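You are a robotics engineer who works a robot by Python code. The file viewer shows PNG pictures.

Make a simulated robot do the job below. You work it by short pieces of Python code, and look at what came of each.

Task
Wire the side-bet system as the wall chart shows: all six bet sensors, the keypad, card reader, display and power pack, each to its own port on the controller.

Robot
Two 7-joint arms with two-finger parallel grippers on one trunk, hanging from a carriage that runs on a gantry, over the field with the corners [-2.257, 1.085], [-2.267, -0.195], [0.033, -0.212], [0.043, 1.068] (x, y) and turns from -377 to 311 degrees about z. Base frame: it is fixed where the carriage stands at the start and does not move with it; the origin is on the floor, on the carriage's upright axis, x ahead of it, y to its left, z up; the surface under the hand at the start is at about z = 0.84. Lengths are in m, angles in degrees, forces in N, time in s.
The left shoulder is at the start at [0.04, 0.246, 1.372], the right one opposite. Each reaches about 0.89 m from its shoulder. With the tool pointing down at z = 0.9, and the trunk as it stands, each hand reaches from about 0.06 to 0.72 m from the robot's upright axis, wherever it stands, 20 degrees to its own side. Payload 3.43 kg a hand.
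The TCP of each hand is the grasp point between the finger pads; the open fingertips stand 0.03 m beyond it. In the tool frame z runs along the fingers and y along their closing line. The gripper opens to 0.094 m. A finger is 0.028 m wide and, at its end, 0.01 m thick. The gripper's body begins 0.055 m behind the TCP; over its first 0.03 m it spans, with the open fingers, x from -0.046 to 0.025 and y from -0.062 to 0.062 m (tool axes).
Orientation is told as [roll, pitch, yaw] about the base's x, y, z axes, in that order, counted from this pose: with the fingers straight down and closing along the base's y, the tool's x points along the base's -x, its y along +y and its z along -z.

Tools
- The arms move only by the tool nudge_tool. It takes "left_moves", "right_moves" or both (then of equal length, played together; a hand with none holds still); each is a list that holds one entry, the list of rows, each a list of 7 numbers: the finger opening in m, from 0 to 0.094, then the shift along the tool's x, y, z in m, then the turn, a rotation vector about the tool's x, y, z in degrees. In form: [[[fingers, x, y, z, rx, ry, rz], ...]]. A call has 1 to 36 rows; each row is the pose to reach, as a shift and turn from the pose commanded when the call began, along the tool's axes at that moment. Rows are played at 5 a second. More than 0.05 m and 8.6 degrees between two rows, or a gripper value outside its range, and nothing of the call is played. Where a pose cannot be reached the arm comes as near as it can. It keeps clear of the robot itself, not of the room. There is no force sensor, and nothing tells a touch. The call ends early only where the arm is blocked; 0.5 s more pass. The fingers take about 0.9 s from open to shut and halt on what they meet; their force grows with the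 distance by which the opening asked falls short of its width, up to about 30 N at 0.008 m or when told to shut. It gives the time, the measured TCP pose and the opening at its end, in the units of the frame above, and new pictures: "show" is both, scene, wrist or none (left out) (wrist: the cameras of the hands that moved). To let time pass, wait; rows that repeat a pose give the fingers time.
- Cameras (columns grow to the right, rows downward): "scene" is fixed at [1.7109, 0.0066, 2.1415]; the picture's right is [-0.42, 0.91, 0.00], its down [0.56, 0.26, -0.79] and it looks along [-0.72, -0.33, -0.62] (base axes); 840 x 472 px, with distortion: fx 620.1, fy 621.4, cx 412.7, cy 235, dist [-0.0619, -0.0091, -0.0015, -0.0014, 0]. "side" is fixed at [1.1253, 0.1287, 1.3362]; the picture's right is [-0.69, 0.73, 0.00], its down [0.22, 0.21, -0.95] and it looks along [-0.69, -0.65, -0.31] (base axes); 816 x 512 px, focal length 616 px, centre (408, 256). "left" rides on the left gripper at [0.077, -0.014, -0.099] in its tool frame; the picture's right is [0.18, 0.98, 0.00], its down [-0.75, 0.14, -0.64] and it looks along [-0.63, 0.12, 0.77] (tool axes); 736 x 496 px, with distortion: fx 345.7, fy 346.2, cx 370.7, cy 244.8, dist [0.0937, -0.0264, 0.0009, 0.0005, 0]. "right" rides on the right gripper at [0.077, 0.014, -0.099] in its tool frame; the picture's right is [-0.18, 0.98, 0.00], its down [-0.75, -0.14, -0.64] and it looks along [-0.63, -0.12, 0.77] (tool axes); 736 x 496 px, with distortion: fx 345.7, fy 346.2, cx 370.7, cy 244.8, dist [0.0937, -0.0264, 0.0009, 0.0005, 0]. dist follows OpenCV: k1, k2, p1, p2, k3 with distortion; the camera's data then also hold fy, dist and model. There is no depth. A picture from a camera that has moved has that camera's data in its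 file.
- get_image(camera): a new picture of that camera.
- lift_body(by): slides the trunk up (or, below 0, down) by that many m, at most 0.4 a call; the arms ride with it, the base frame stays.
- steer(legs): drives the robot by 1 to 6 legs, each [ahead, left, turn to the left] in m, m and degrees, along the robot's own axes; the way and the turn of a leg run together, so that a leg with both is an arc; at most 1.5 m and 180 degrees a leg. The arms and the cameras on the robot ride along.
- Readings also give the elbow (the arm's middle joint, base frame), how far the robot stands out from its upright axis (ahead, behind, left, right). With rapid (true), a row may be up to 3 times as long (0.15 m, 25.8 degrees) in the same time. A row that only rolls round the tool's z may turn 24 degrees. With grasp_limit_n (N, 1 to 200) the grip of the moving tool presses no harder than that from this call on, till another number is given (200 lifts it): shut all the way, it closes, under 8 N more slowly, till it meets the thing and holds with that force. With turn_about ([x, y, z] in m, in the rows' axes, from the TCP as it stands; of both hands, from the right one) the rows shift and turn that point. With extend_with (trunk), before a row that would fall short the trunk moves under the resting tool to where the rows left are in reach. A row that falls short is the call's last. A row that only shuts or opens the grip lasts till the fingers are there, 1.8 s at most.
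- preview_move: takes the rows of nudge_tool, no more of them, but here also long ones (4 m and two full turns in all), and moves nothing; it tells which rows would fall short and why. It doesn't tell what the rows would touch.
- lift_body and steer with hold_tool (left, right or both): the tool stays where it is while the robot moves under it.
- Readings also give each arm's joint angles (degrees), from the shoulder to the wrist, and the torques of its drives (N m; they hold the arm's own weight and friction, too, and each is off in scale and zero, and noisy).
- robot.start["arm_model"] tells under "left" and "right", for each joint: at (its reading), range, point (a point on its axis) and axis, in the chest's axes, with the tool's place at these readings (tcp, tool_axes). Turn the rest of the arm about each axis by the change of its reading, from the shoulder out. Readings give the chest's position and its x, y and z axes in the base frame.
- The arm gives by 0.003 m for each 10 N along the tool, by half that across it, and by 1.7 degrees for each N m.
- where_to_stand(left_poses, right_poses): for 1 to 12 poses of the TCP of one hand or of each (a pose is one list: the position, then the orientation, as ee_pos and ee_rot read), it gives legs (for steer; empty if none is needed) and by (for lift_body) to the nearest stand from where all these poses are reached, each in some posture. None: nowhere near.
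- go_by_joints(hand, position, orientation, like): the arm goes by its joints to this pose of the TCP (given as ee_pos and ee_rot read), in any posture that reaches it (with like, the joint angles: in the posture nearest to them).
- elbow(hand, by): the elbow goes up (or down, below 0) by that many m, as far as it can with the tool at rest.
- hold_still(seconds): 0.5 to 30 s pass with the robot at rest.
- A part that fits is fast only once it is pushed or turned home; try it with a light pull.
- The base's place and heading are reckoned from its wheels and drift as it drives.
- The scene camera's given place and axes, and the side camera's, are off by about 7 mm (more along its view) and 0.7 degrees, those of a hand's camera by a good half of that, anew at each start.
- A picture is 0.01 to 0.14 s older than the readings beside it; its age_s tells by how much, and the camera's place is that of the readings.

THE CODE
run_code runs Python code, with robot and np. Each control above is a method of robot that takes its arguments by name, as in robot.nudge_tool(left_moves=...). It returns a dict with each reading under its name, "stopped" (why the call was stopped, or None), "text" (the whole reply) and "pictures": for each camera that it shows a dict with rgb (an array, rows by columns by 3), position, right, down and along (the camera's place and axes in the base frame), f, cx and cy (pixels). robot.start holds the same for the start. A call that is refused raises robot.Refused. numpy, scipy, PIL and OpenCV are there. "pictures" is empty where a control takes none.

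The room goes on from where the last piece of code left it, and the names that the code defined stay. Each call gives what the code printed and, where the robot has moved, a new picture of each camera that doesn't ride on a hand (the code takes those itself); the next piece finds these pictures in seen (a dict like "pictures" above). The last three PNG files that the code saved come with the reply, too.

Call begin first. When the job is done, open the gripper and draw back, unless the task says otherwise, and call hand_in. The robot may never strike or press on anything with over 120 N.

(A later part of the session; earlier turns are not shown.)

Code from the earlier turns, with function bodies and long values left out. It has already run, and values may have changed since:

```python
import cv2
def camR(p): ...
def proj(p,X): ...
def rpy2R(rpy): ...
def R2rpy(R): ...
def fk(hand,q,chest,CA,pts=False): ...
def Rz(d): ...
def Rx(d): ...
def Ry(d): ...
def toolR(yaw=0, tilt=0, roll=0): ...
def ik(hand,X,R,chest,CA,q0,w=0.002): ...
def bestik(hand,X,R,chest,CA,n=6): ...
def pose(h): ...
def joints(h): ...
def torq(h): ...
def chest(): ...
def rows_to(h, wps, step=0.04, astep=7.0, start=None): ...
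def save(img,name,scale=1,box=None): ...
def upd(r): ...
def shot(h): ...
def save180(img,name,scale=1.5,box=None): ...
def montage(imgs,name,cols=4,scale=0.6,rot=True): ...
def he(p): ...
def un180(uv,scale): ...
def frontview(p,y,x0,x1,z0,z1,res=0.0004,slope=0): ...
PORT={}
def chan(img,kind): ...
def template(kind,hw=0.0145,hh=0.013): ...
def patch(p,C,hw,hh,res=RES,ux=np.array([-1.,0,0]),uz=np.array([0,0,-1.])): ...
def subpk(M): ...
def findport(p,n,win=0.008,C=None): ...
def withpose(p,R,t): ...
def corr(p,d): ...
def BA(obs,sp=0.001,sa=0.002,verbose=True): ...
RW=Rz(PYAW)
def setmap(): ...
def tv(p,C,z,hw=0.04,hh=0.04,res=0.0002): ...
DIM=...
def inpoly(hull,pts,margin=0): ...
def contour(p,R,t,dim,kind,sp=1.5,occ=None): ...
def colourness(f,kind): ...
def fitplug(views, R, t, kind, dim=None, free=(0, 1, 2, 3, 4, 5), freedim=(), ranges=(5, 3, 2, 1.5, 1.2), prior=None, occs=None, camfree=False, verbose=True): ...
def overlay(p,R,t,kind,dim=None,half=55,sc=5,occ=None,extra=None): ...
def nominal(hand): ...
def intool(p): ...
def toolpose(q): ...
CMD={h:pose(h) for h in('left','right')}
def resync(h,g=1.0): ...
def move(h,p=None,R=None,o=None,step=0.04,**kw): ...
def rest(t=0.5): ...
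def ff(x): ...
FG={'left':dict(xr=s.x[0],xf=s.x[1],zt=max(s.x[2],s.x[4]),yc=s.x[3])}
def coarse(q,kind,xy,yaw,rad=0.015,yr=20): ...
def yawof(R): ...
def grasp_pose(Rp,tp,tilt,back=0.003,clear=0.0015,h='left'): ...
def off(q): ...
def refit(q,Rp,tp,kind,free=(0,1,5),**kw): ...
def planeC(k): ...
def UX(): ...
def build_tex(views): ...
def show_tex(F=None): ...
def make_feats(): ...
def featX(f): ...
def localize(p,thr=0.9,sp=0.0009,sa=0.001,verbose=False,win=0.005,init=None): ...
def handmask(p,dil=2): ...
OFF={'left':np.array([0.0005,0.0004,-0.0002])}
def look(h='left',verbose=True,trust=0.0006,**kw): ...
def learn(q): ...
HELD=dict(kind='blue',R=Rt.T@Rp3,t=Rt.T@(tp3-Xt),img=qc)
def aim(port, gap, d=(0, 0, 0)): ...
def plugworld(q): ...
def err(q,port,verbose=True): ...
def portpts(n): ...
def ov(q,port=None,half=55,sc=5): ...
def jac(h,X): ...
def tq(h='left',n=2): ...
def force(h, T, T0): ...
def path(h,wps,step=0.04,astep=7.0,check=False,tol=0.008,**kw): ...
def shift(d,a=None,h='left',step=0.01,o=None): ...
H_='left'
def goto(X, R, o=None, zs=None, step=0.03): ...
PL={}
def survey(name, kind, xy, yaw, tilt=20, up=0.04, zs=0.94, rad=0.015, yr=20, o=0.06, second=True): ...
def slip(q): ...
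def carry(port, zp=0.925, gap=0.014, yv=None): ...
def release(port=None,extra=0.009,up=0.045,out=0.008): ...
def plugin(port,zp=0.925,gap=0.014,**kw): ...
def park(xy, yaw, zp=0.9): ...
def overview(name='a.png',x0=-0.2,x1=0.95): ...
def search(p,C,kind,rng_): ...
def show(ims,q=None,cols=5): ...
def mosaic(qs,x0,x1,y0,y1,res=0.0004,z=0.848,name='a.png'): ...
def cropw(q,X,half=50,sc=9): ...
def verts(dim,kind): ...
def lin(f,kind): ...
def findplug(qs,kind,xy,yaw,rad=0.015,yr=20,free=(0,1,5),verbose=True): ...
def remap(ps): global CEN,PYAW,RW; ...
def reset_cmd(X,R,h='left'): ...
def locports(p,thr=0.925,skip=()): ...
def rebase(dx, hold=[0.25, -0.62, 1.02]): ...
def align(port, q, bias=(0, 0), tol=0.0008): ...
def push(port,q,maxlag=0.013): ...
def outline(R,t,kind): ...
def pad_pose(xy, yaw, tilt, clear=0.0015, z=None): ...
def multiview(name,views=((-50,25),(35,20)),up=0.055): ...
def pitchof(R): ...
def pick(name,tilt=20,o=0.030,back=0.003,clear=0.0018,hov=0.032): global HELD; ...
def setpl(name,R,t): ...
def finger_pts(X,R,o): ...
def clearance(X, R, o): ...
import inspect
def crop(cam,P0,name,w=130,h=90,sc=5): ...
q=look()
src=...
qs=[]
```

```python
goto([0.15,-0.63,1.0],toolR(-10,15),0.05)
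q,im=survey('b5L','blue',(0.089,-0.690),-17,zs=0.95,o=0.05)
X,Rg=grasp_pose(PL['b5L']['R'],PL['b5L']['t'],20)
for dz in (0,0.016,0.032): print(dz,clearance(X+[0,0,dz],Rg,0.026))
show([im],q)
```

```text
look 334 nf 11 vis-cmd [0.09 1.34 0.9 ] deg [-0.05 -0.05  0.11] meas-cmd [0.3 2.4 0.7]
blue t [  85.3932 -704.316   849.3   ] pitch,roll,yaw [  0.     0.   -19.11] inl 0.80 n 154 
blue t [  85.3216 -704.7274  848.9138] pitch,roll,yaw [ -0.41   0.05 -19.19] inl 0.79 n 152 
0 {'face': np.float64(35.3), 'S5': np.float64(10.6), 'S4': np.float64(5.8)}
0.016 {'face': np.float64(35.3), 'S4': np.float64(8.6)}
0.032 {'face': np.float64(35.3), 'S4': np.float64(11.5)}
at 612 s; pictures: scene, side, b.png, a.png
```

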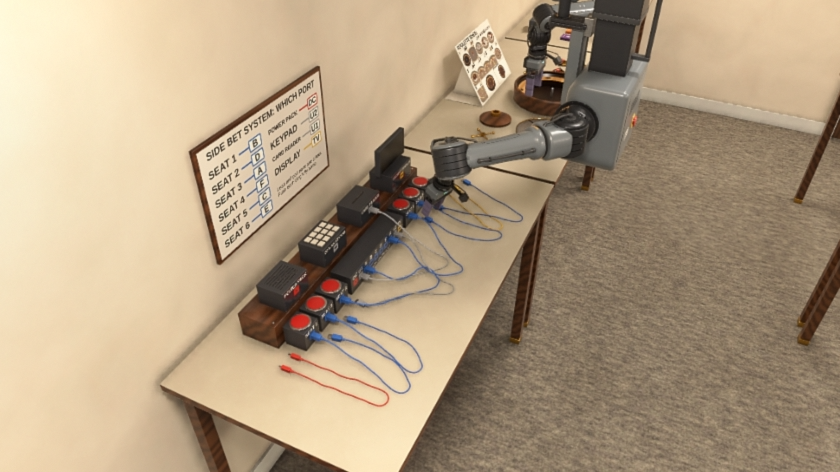

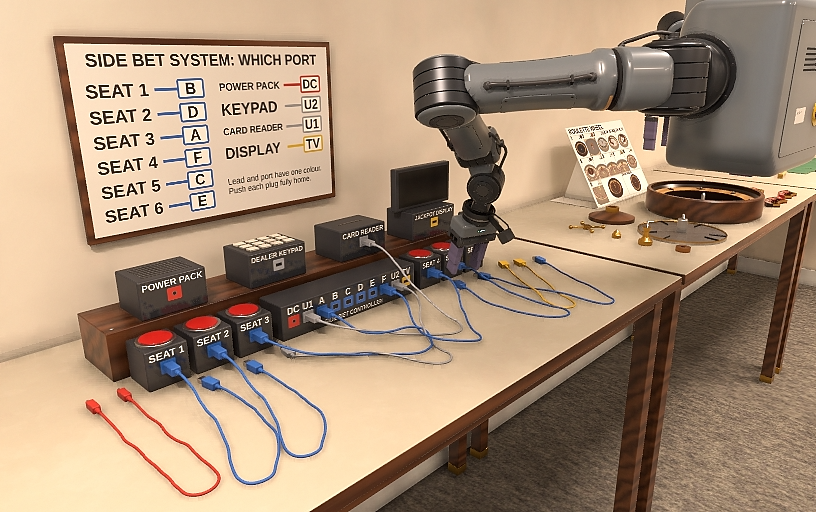

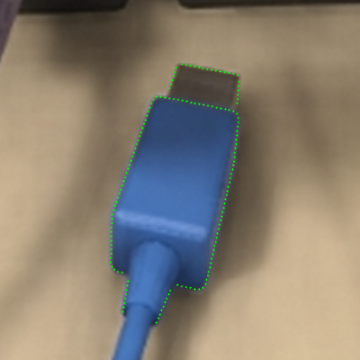

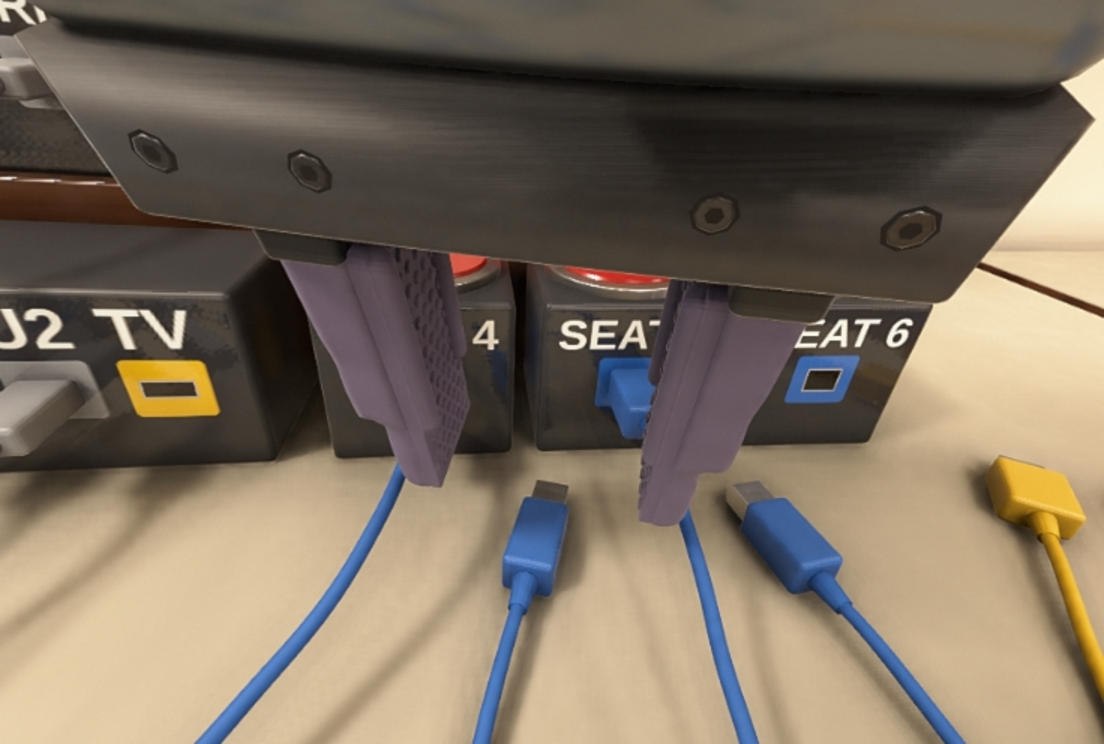

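```python
ims=pick('b5L',o=0.026)
def via(pts,yaws=None,step=0.018):
    # pts: map positions of the held plug's body front
    w=[]
    for i,t in enumerate(pts):
        R=(RW if yaws is None or yaws[i] is None else Rz(yaws[i]))@HELD['R'].T
        w.append((np.array(t)-R@HELD['t']-OFF[H_],R,None,step))
    rows,_=rows_to(H_,w,start=CMD[H_])
    for ww in ([w] if len(rows)<=34 else [[x] for x in w]):
        r=path(H_,ww)
        if r.get('bad'): raise RuntimeError('via failed')
    rest();q=look();learn(q);print('  slip',slip(q));return q
def front(port,gap=0.014,dz=0.0): return PORT[port]+RW@np.array([0,DIM[HELD['kind']][5]+gap,dz])
q=via([[0.090,-0.69,0.89],[0.11,-0.655,0.935],[0.30,-0.655,0.935],[0.372,-0.675,0.915],front('C',0.022,0.008)],[-19,-10,None,None,None])
show(ims,q);crop('side',[0.25,-0.62,0.88],'c.png')
```

```text
look 335 nf 8 vis-cmd [-0.46  1.34 -0.31] deg [-0.11  0.    0.14] meas-cmd [-0.3  1.8 -1.3]
blue t [  85.517 -704.416  849.3  ] pitch,roll,yaw [  0.     0.   -19.36] inl 0.83 n 158 
look 336 nf 4 vis-cmd [-1.38  0.87 -0.28] deg [-0.16 -0.27 -0.09] meas-cmd [0.8 0.1 0. ]
blue t [  85.0844 -703.569   849.3   ] pitch,roll,yaw [  0.     0.   -19.63] inl 0.82 n 160 
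blue t [  85.0525 -703.7303  849.2662] pitch,roll,yaw [  0.    -0.3  -19.45] inl 0.94 n 52 
  open 0.0149 held t [-12.22  -0.92  30.85] before [-12.07  -0.92  30.79]
look 338 nf 20 vis-cmd [0.63 0.93 0.2 ] deg [-0.14 -0.26  0.19] meas-cmd [-0.6  1.3 -0.8]
  slip [-1.23 -0.7   0.73]
at 623 s; pictures: scene, side, b.png, a.png, c.png
```

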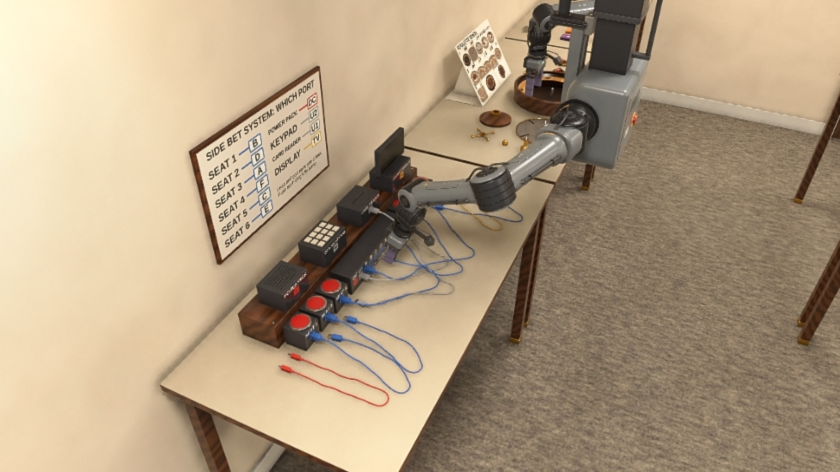

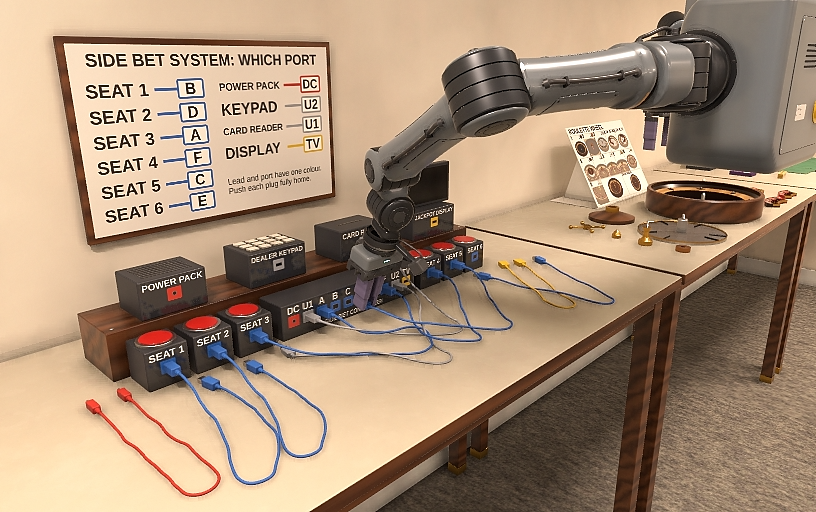

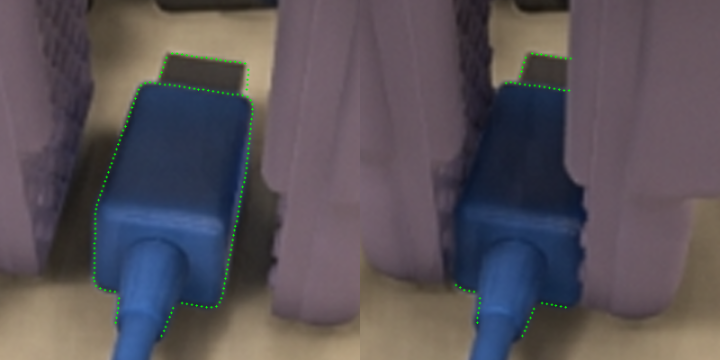

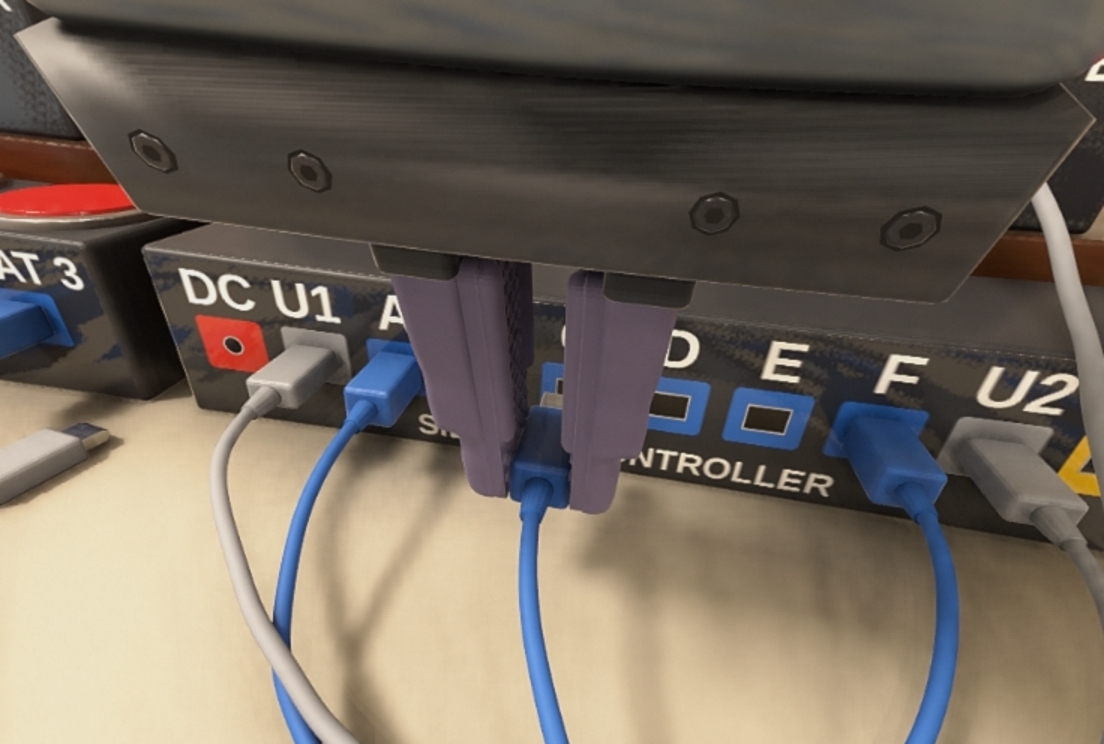

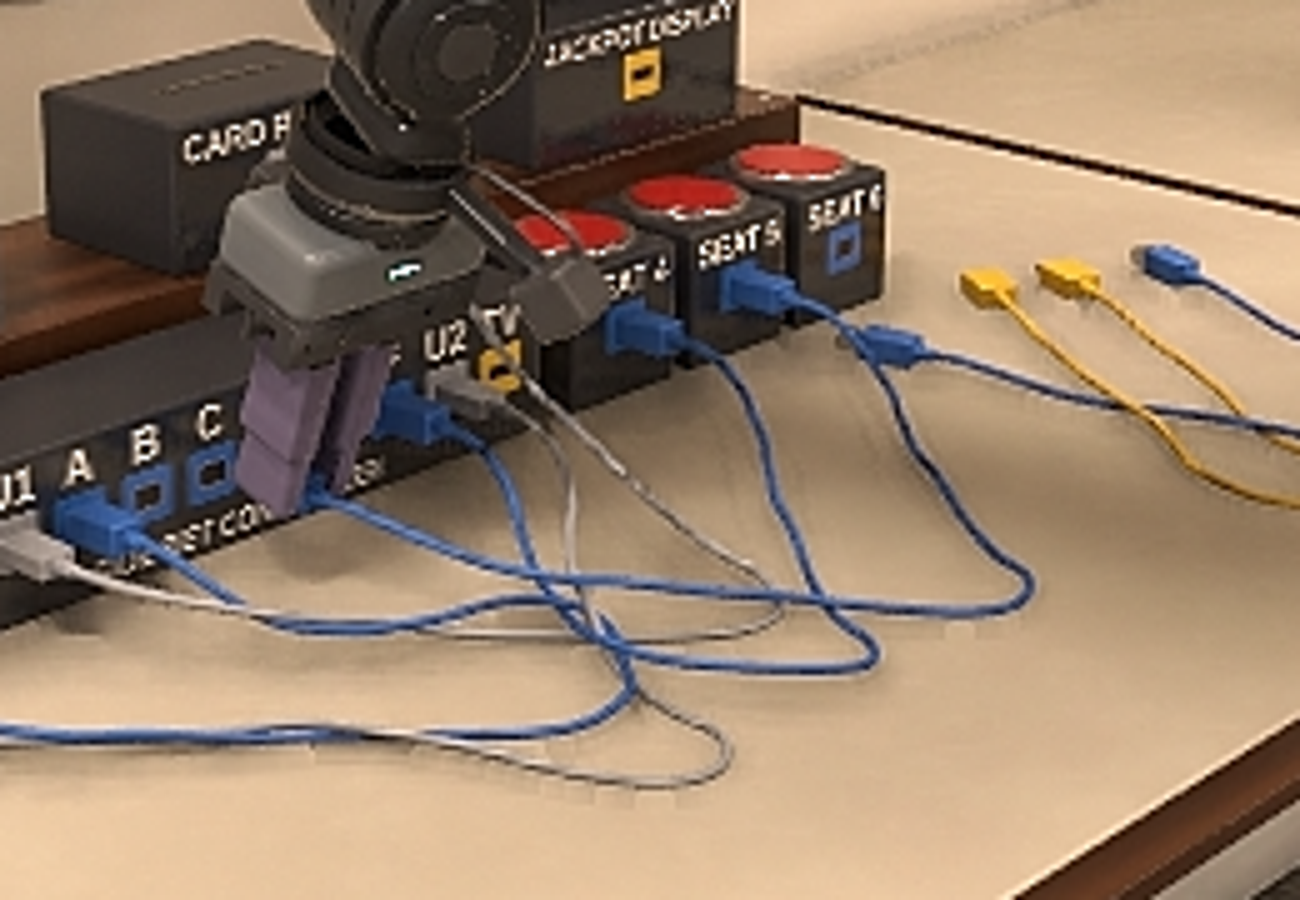

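```python
def finish(port,extra=0.0065,**kw):
    X,R=aim(port,0.013);move(H_,X-OFF[H_],R,step=0.01);rest();q=look();learn(q);err(q,port)
    q=align(port,q);home,q,ims=push(port,q)
    if home: ims.append(release(port,extra,**kw))
    return home,q,ims
home,q,ims=finish('C');show(ims,q)
```

```text
look 339 nf 17 vis-cmd [ 0.2   1.74 -0.11] deg [-0.18 -0.26  0.19] meas-cmd [-1.5  1.5  0.3]
  tip-port mm (side,out,up) [-0.21 13.73 -0.21] deg [-0.18 -0.26  0.19]
look 340 nf 18 vis-cmd [ 0.64  0.95 -0.63] deg [-0.13 -0.25  0.18] meas-cmd [-0.2  0.9  0.2]
  tip-port mm (side,out,up) [ 0.66  6.15 -0.45] deg [-0.13 -0.25  0.18]
look 341 nf 17 vis-cmd [ 1.15  0.97 -1.03] deg [-0.21 -0.26  0.18] meas-cmd [ 0.1  1.4 -0.3]
  tip-port mm (side,out,up) [ 0.94  3.04 -0.55] deg [-0.2  -0.26  0.18]
look 342 nf 18 vis-cmd [ 0.85  1.02 -1.29] deg [-0.14 -0.25  0.18] meas-cmd [ 0.9  0.6 -2.3]
  tip-port mm (side,out,up) [ 0.4   1.74 -0.62] deg [-0.14 -0.25  0.18]
  push nf 18 tip [-0.24 -1.67  0.05] deg [ 0.1 -0.3  0.2] lag 1.2 F [-0.5 -1.3  2. ] slip [-1.14 -0.69  0.74]
  push nf 18 tip [-0.21 -4.87  0.02] deg [ 0.1 -0.2  0.2] lag 2.0 F [ 0.1 -2.7 -0.9] slip [-1.25 -0.68  0.73]
  push nf 18 tip [-0.09 -6.01  0.01] deg [ 0.3 -0.2  0.1] lag 4.8 F [ 0.9 -3.8  1.7] slip [-1.12 -0.74  0.74]
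  push nf 21 tip [  0.19 -10.31  -0.01] deg [ 0.3 -0.2  0.1] lag 4.5 F [ 1.7 -6.1 -1.3] slip [-1.23 -0.72  0.73]
  push nf 22 tip [  0.16 -11.3   -0.06] deg [ 0.7  0.1 -0.1] lag 7.3 F [ 1.6 -8.6  0.1] slip [-1.14 -0.71  0.73]
  push nf 22 tip [  0.16 -11.34  -0.13] deg [ 1.1  0.2 -0.1] lag 11.1 F [  3.7 -13.6  -1.3] slip [-1.16 -0.67  0.72]
look 349 nf 22 vis-cmd [ 0.84  0.73 -0.43] deg [0.23 0.09 0.03] meas-cmd [-0.1  1.   0.6]
  tip-port mm (side,out,up) [  0.15 -11.31   0.03] deg [0.23 0.09 0.03]
  HOME C
at 638 s; pictures: scene, side, b.png, a.png
```

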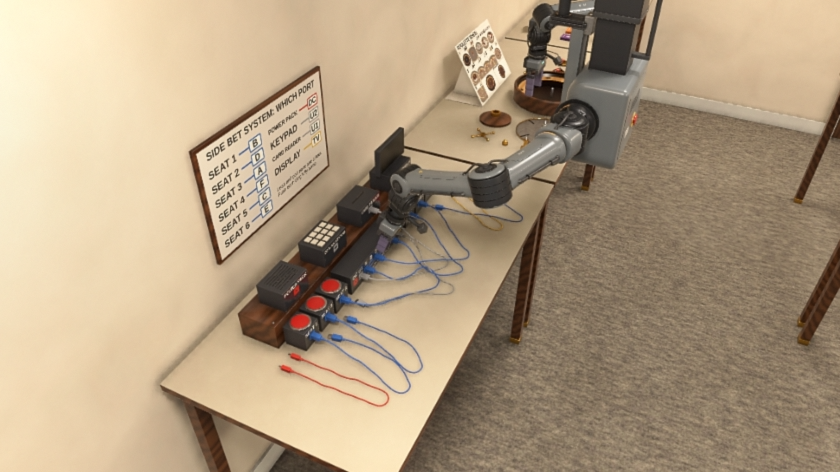

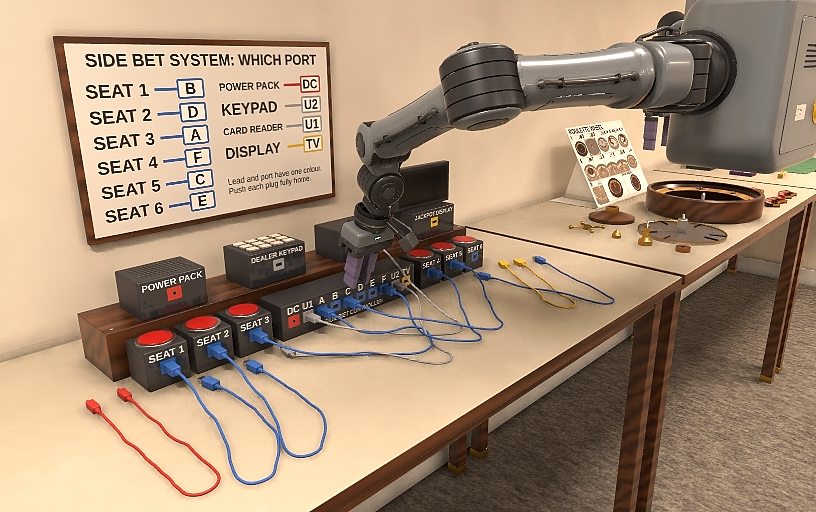

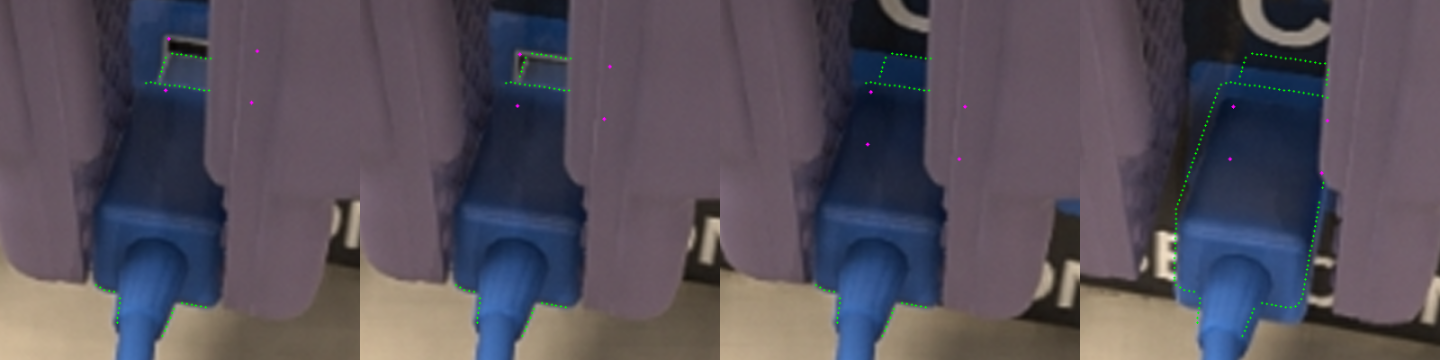

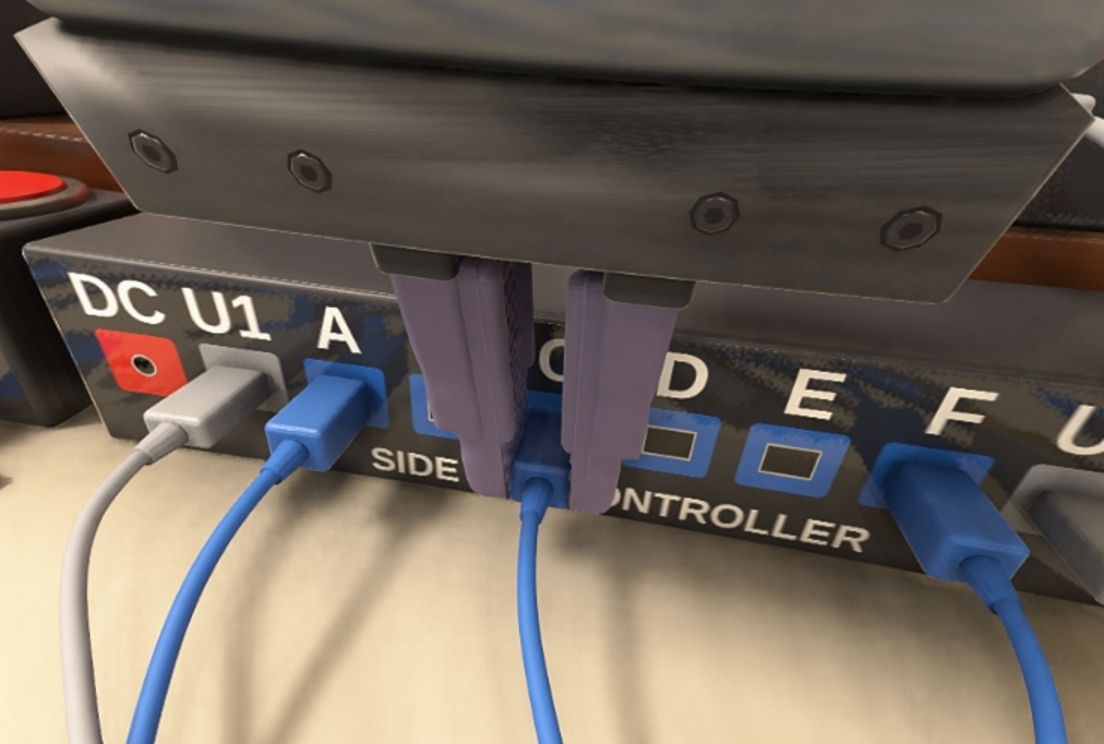

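```python
goto([0.38,-0.63,1.0],toolR(0,25),0.094,0.98)
rebase(0.13)
qs=[]
for x,y in((0.50,-0.58),(0.68,-0.58),(0.68,-0.50)):
    goto([x,y,1.0],toolR(0,12),0.094);qs.append(look())
mosaic(qs,0.25,0.97,-0.80,-0.38,res=0.0006)
```

```text
base [0.0264, -0.2052, -92.5]
remap [38, 31, 39] dyaw -0.14 dCEN [-1.0009  0.0177 -0.3009]
remap [38, 31, 39] dyaw -0.00 dCEN [ 0.0031  0.0005 -0.2999]
[  87.7   91.  -103.8  116.8  -52.3  -17.8  112.2]
look 354 nf 17 vis-cmd [ 0.08  0.56 -1.62] deg [ 0.11  0.07 -0.19] meas-cmd [ 1.2 -0.6 -1.7]
look 355 nf 15 vis-cmd [-3.16  0.76 -2.9 ] deg [ 0.11  0.05 -0.2 ] meas-cmd [-2.4  0.2 -2.8]
look 356 nf 0 vis-cmd [-1.47  1.62 -2.39] deg [ 0.03  0.06 -0.18] meas-cmd [-1.7  0.6 -1.8]
at 652 s; pictures: scene, side, a.png
```

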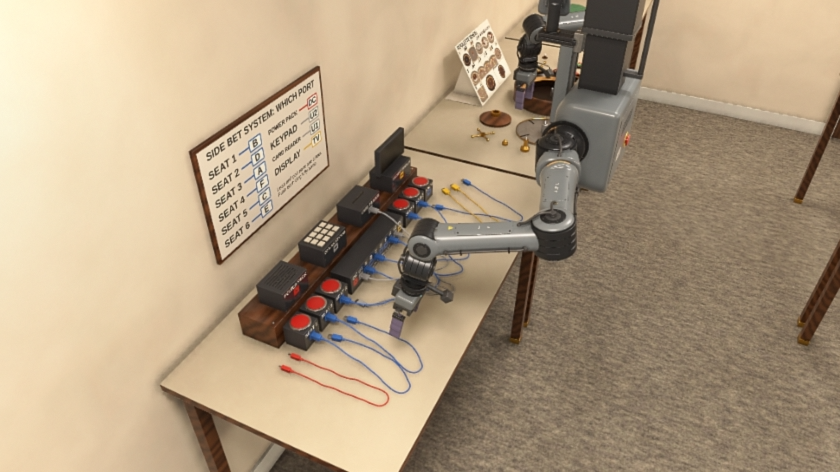

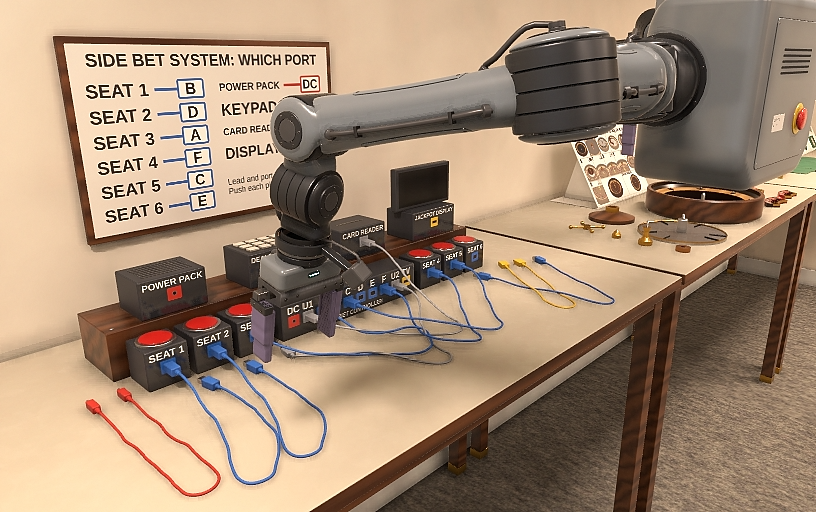

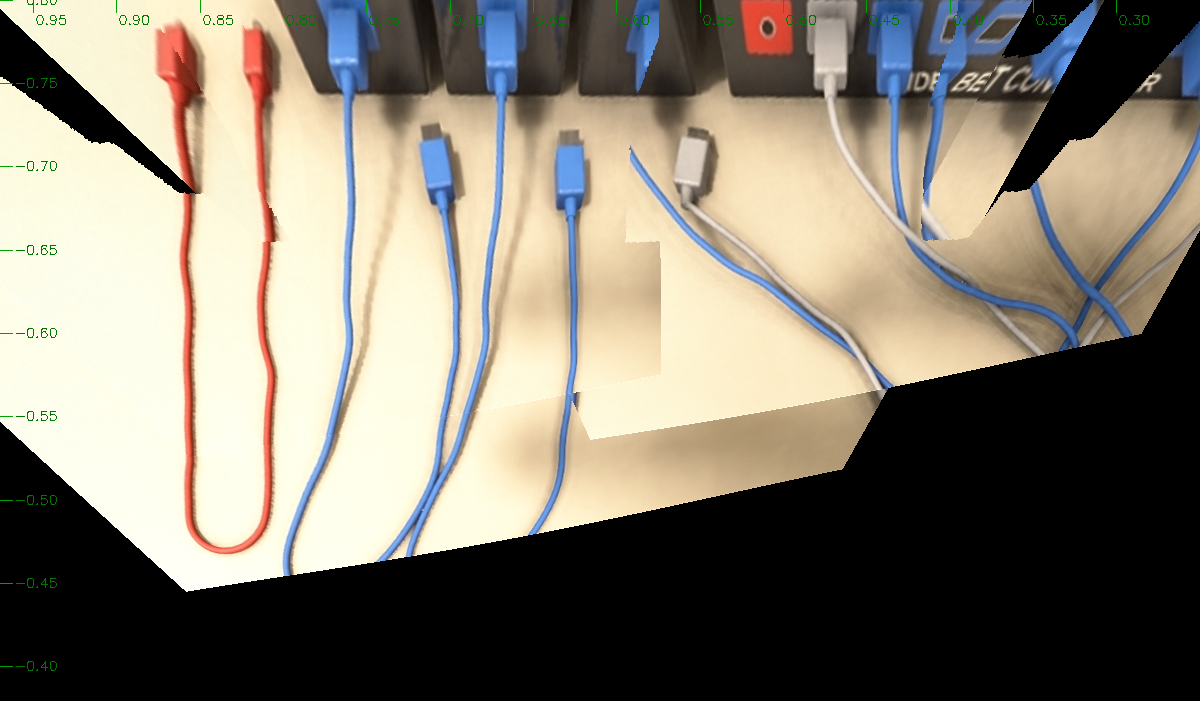

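```python
goto([0.56,-0.65,0.97],toolR(0,20),0.06)
q,im=survey('g1L','grey',(0.553,-0.700),-8,tilt=20,zs=0.935,up=0.045)
R,t,qs,ims=multiview('g1L',views=((-35,20),(45,25)),up=0.062)
setpl('g1L',R,t);print(t,yawof(R),pitchof(R))
X,Rg=grasp_pose(PL['g1L']['R'],t,15,clear=0.0015)
for dz in (0,0.01,0.02,0.032): print(dz,clearance(X+[0,0,dz],Rg,0.024))
show([im]+ims,qs[2]);save180(q,'c.png',1.5)
```

```text
look 357 nf 11 vis-cmd [-1.54  0.65 -0.39] deg [-0.08 -0.1  -0.03] meas-cmd [-0.1 -1.  -1. ]
grey t [ 552.1398 -714.5121  847.2   ] pitch,roll,yaw [  0.     0.   -10.69] inl 0.57 n 148 
grey t [ 552.344  -712.3369  849.3601] pitch,roll,yaw [  2.73  -0.48 -10.13] inl 0.76 n 148 
look 358 nf 9 vis-cmd [-2.56  0.76 -1.15] deg [-0.19 -0.04  0.26] meas-cmd [-0.7  0.8 -1.2]
look 359 nf 17 vis-cmd [1.03 2.6  0.37] deg [-0.13 -0.18 -0.05] meas-cmd [ 0.4  0.3 -0.1]
grey t [ 552.1292 -713.8846  847.3828] pitch,roll,yaw [  0.41  -1.4  -10.66] inl 0.50 n 492 
grey t [ 552.127  -713.8636  847.3909] pitch,roll,yaw [  0.39  -1.5  -10.68] inl 0.50 n 492 
sd [0.0243 0.0473 0.0461] [0.1441 0.4246 0.0836]
[ 0.5521 -0.7139  0.8474] -10.670839811793982 0.38859990528748345
0 {'face': np.float64(31.6), 'S3': np.float64(1.8)}
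0.01 {'face': np.float64(31.6), 'S3': np.float64(1.8)}
0.02 {'face': np.float64(31.6), 'S3': np.float64(6.4)}
0.032 {'face': np.float64(31.6), 'S3': np.float64(7.7)}
at 661 s; pictures: scene, side, b.png, a.png, c.png
```

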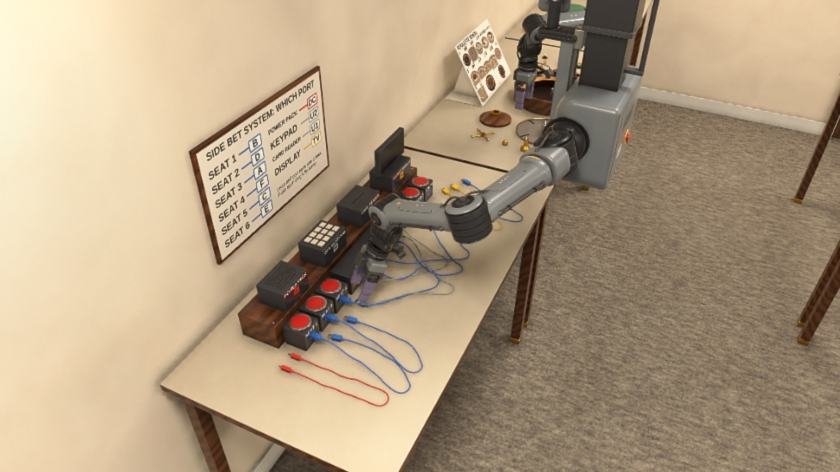

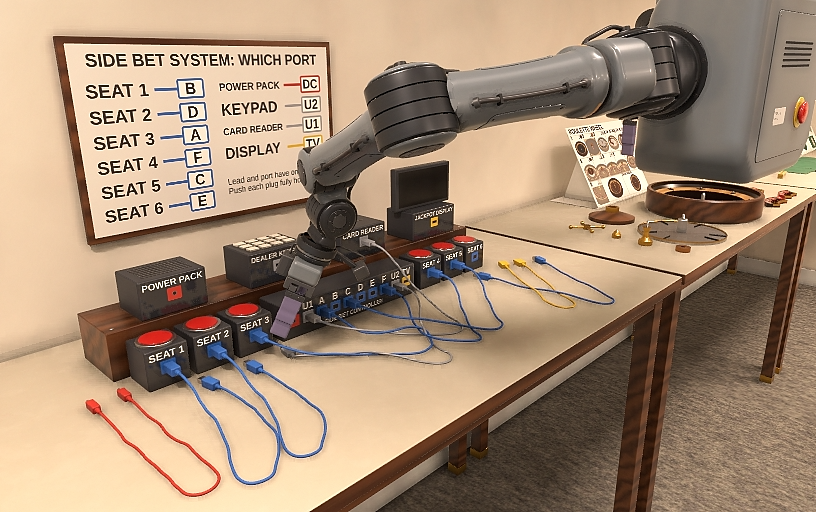

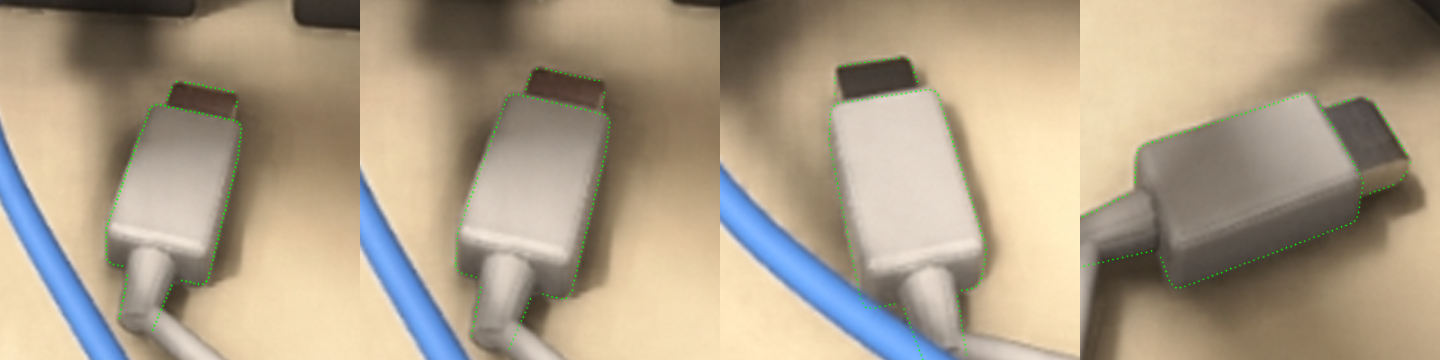

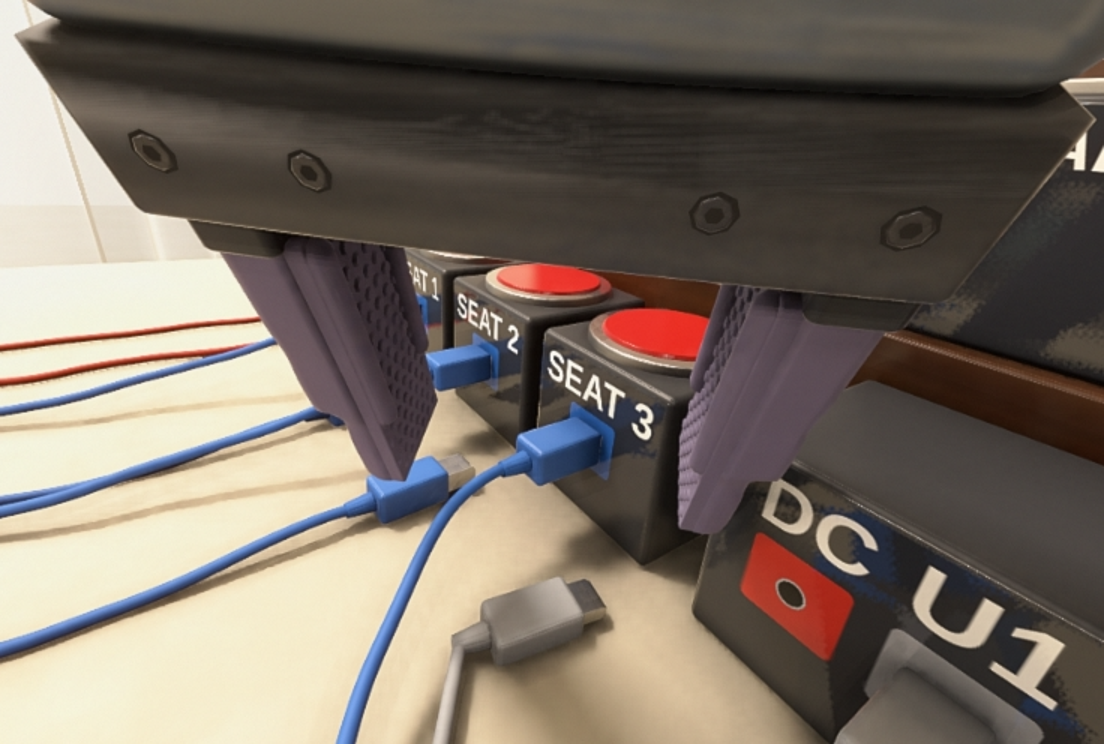

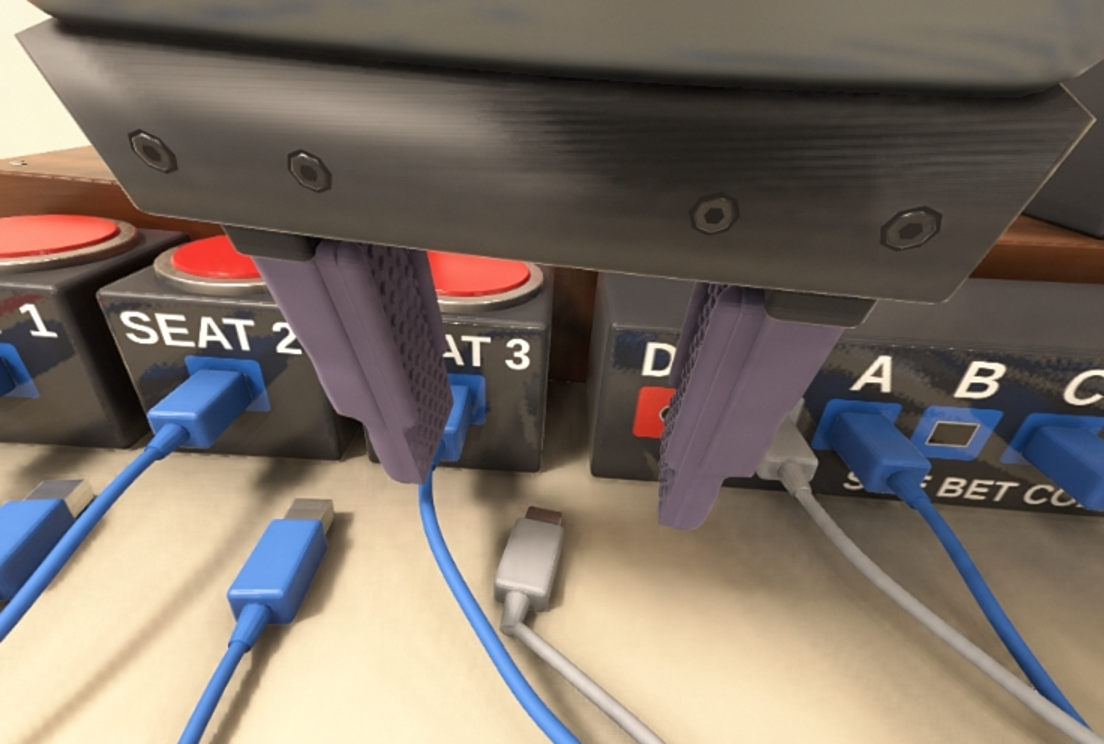

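```python
print(FG['left'] if len(str(FG['left']))<800 else FG['left'].keys())
def cable3d(qs,kind,xs,ys,zs):
    # for each y: the (x,z) where all views show the cable's colour
    maps=[]
    for q in qs:
        f=cv2.GaussianBlur(q['rgb'].astype(np.float32),(0,0),1.5);cn=colourness(f,kind);cn[handmask(q,1)]=np.nan;maps.append(cn.astype(np.float32))
    out=[]
    for y in ys:
        XX,ZZ=np.meshgrid(xs,zs);P_=np.c_[XX.ravel(),np.full(XX.size,y),ZZ.ravel()];S=[]
        for q,m in zip(qs,maps):
            uv=proj(q,P_).astype(np.float32);S.append(cv2.remap(m,uv[:,0].reshape(XX.shape),uv[:,1].reshape(XX.shape),cv2.INTER_LINEAR,borderValue=np.nan))
        S=np.array(S);n=(~np.isnan(S)).sum(0);s=np.where(n>=2,np.nanmin(np.nan_to_num(S,nan=9),0),-9);k=s.argmax();out.append([XX.ravel()[k],y,ZZ.ravel()[k],s.ravel()[k]])
    return np.array(out)
C3=cable3d(qs,'blue',np.arange(0.52,0.60,0.0005),np.arange(-0.705,-0.635,0.005),np.arange(0.843,0.885,0.0005));print(C3.round(4))
for tilt in (15,8):
  X,Rg=grasp_pose(PL['g1L']['R'],PL['g1L']['t'],tilt,clear=0.0015)
  for dz in (0,0.005,0.01,0.015,0.02,0.03):
    F_=finger_pts(X+[0,0,dz],Rg,0.023);d=np.linalg.norm(F_[:,None]-C3[None,:,:3],axis=2);print(tilt,dz,(d.min()*1000-2.5).round(1),C3[d.min(0).argmin(),:3])
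```

```text
{'xr': np.float64(0.015702618417828797), 'xf': np.float64(-0.012115645872451486), 'zt': np.float64(0.026059641984173442), 'yc': np.float64(-0.0007173994460577488)}
[[ 0.588  -0.705   0.8775  0.2537]
 [ 0.587  -0.7     0.877   0.2493]
 [ 0.585  -0.695   0.8775  0.25  ]
 [ 0.5835 -0.69    0.8775  0.2449]
 [ 0.581  -0.685   0.876   0.239 ]
 [ 0.5775 -0.68    0.8735  0.2335]
 [ 0.574  -0.675   0.8715  0.2329]
 [ 0.5695 -0.67    0.8695  0.2251]
 [ 0.5655 -0.665   0.8665  0.2274]
 [ 0.5605 -0.66    0.8655  0.2274]
 [ 0.545  -0.655   0.8445  0.2477]
 [ 0.5505 -0.65    0.862   0.2322]
 [ 0.5435 -0.645   0.8605  0.2357]
 [ 0.531  -0.64    0.872  -0.046 ]]
15 0 0.4 [ 0.5835 -0.69    0.8775]
15 0.005 0.2 [ 0.5835 -0.69    0.8775]
15 0.01 -0.2 [ 0.581 -0.685  0.876]
15 0.015 3.2 [ 0.581 -0.685  0.876]
15 0.02 -0.5 [ 0.581 -0.685  0.876]
15 0.03 2.7 [ 0.581 -0.685  0.876]
8 0 -1.1 [ 0.5835 -0.69    0.8775]
8 0.005 1.0 [ 0.5835 -0.69    0.8775]
8 0.01 -1.3 [ 0.581 -0.685  0.876]
8 0.015 3.3 [ 0.581 -0.685  0.876]
8 0.02 -0.3 [ 0.581 -0.685  0.876]
8 0.03 2.2 [ 0.581 -0.685  0.876]
at 661 s; pictures: none, as the robot has not moved
```

```python
PL['g1L']['R']=Rz(-10.67)@Rx(0.3);PL['g1L']['t'][2]=0.8473
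goto(CMD[H_][0]+OFF[H_]+[0,0,0.005],toolR(-10,15),0.03)
ims=pick('g1L',tilt=15,o=0.0235,back=0.0025,clear=0.0015,hov=0.045)
X,R=aim('KP',0.014);X=X-OFF[H_];p=CMD[H_][0]
path(H_,[([p[0],p[1]+0.01,X[2]+0.005],None,None,0.03),(X,R,None,0.03),(X+[0,-0.035,0],R,None,0.03)],check=True)
show(ims,HELD['img'])
```

```text
look 360 nf 6 vis-cmd [-1.46 -0.25 -0.8 ] deg [ 0.01  0.07 -0.05] meas-cmd [ 0.1 -0.5 -0. ]
grey t [ 551.8461 -714.6447  847.3   ] pitch,roll,yaw [  0.3    0.02 -14.1 ] inl 0.48 n 153 
look 361 nf 3 vis-cmd [-1.06 -0.38 -0.28] deg [-0.03  0.02  0.22] meas-cmd [-0.1 -1.3 -0.1]
grey t [ 552.1186 -715.6982  847.3   ] pitch,roll,yaw [  0.3    0.04 -17.78] inl 0.41 n 153 
grey t [ 551.8531 -716.5028  847.4079] pitch,roll,yaw [  0.3    0.01 -13.88] inl 0.44 n 62 
  open 0.0159 held t [-15.18  -0.92  31.37] before [-14.29  -0.92  31.13]
every row is in reach
at 668 s; pictures: scene, side, b.png, a.png
```

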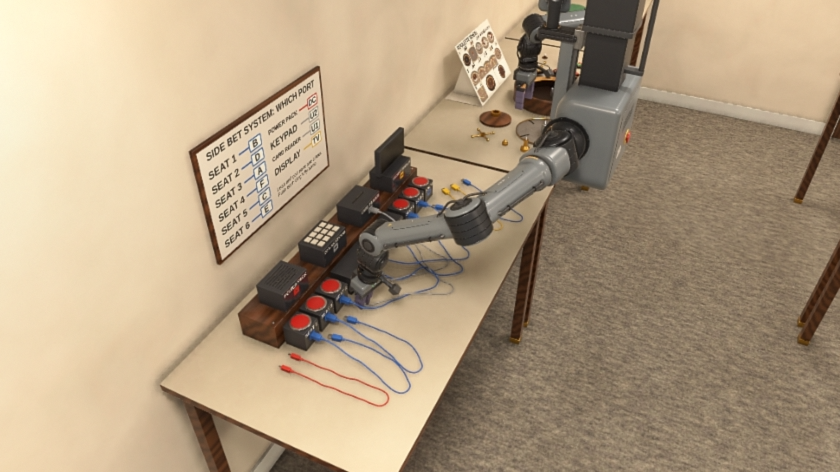

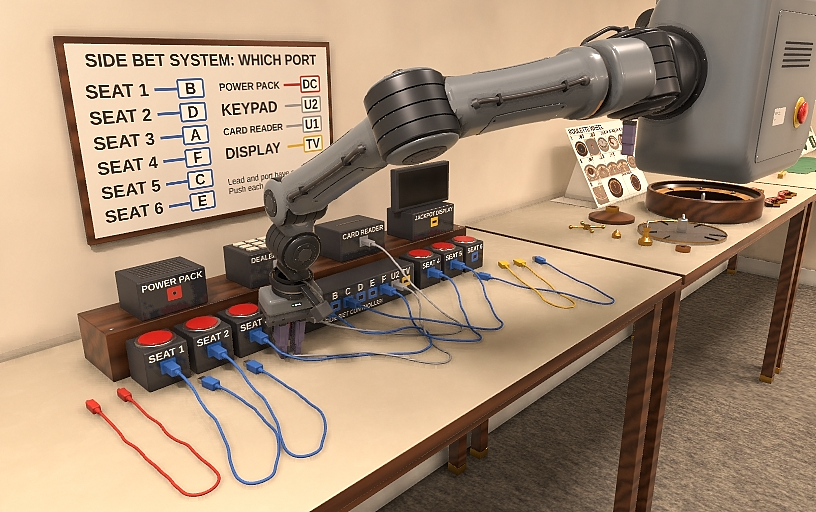

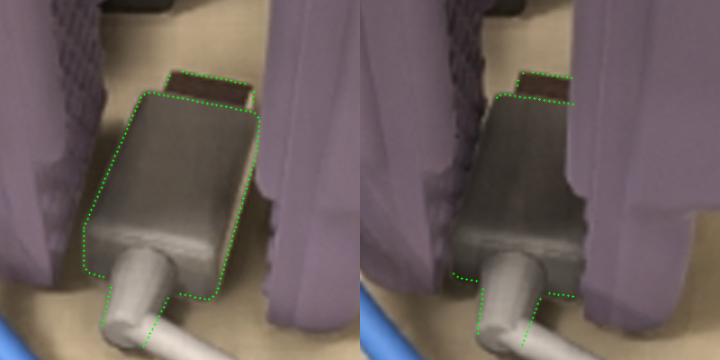

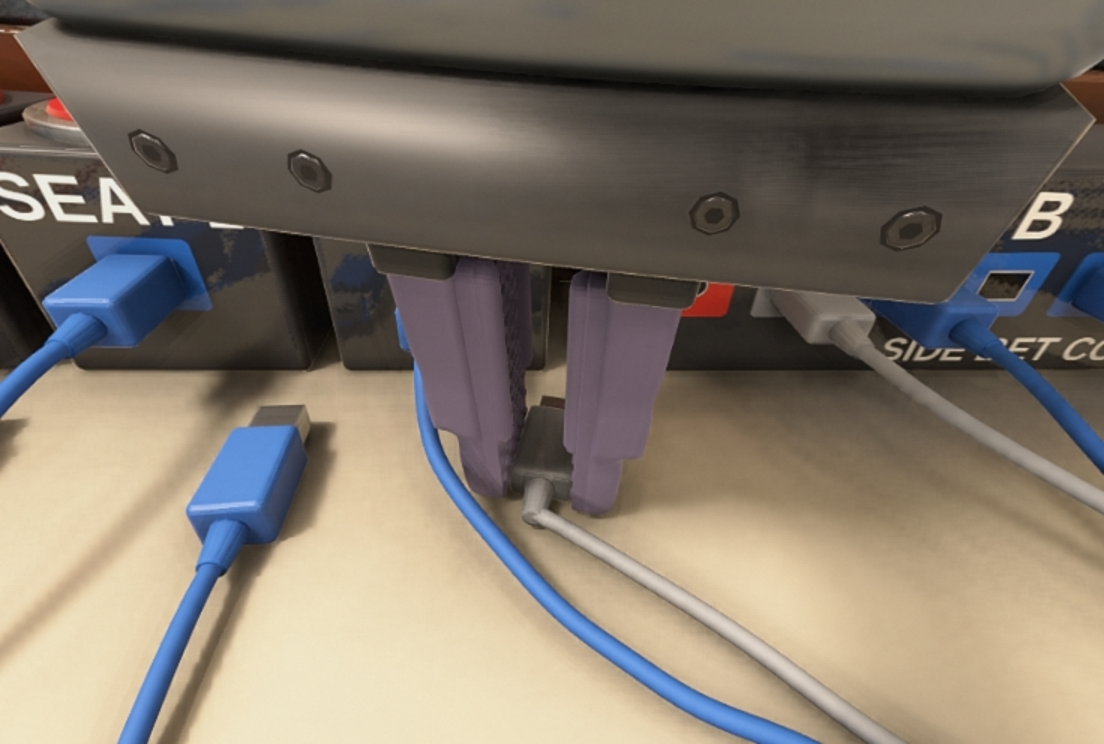

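```python
q=via([[0.545,-0.714,0.862],[0.535,-0.708,0.90],[0.50,-0.705,0.958],front('KP',0.06),front('KP',0.03)],[-14,-10,None,None,None],step=0.012)
err(q,'KP');show([ov(q,'KP',sc=4)],q);crop('side',[0.42,-0.66,0.88],'c.png')
```

```text
look 363 nf 15 vis-cmd [-0.22  0.29 -1.34] deg [ 0.13  0.03 -0.13] meas-cmd [ 0.2 -1.  -1.4]
  slip [-0.84 -0.94  0.79]
  tip-port mm (side,out,up) [ 0.75 30.74 -1.14] deg [ 0.13  0.03 -0.13]
at 673 s; pictures: scene, side, b.png, a.png, c.png
```

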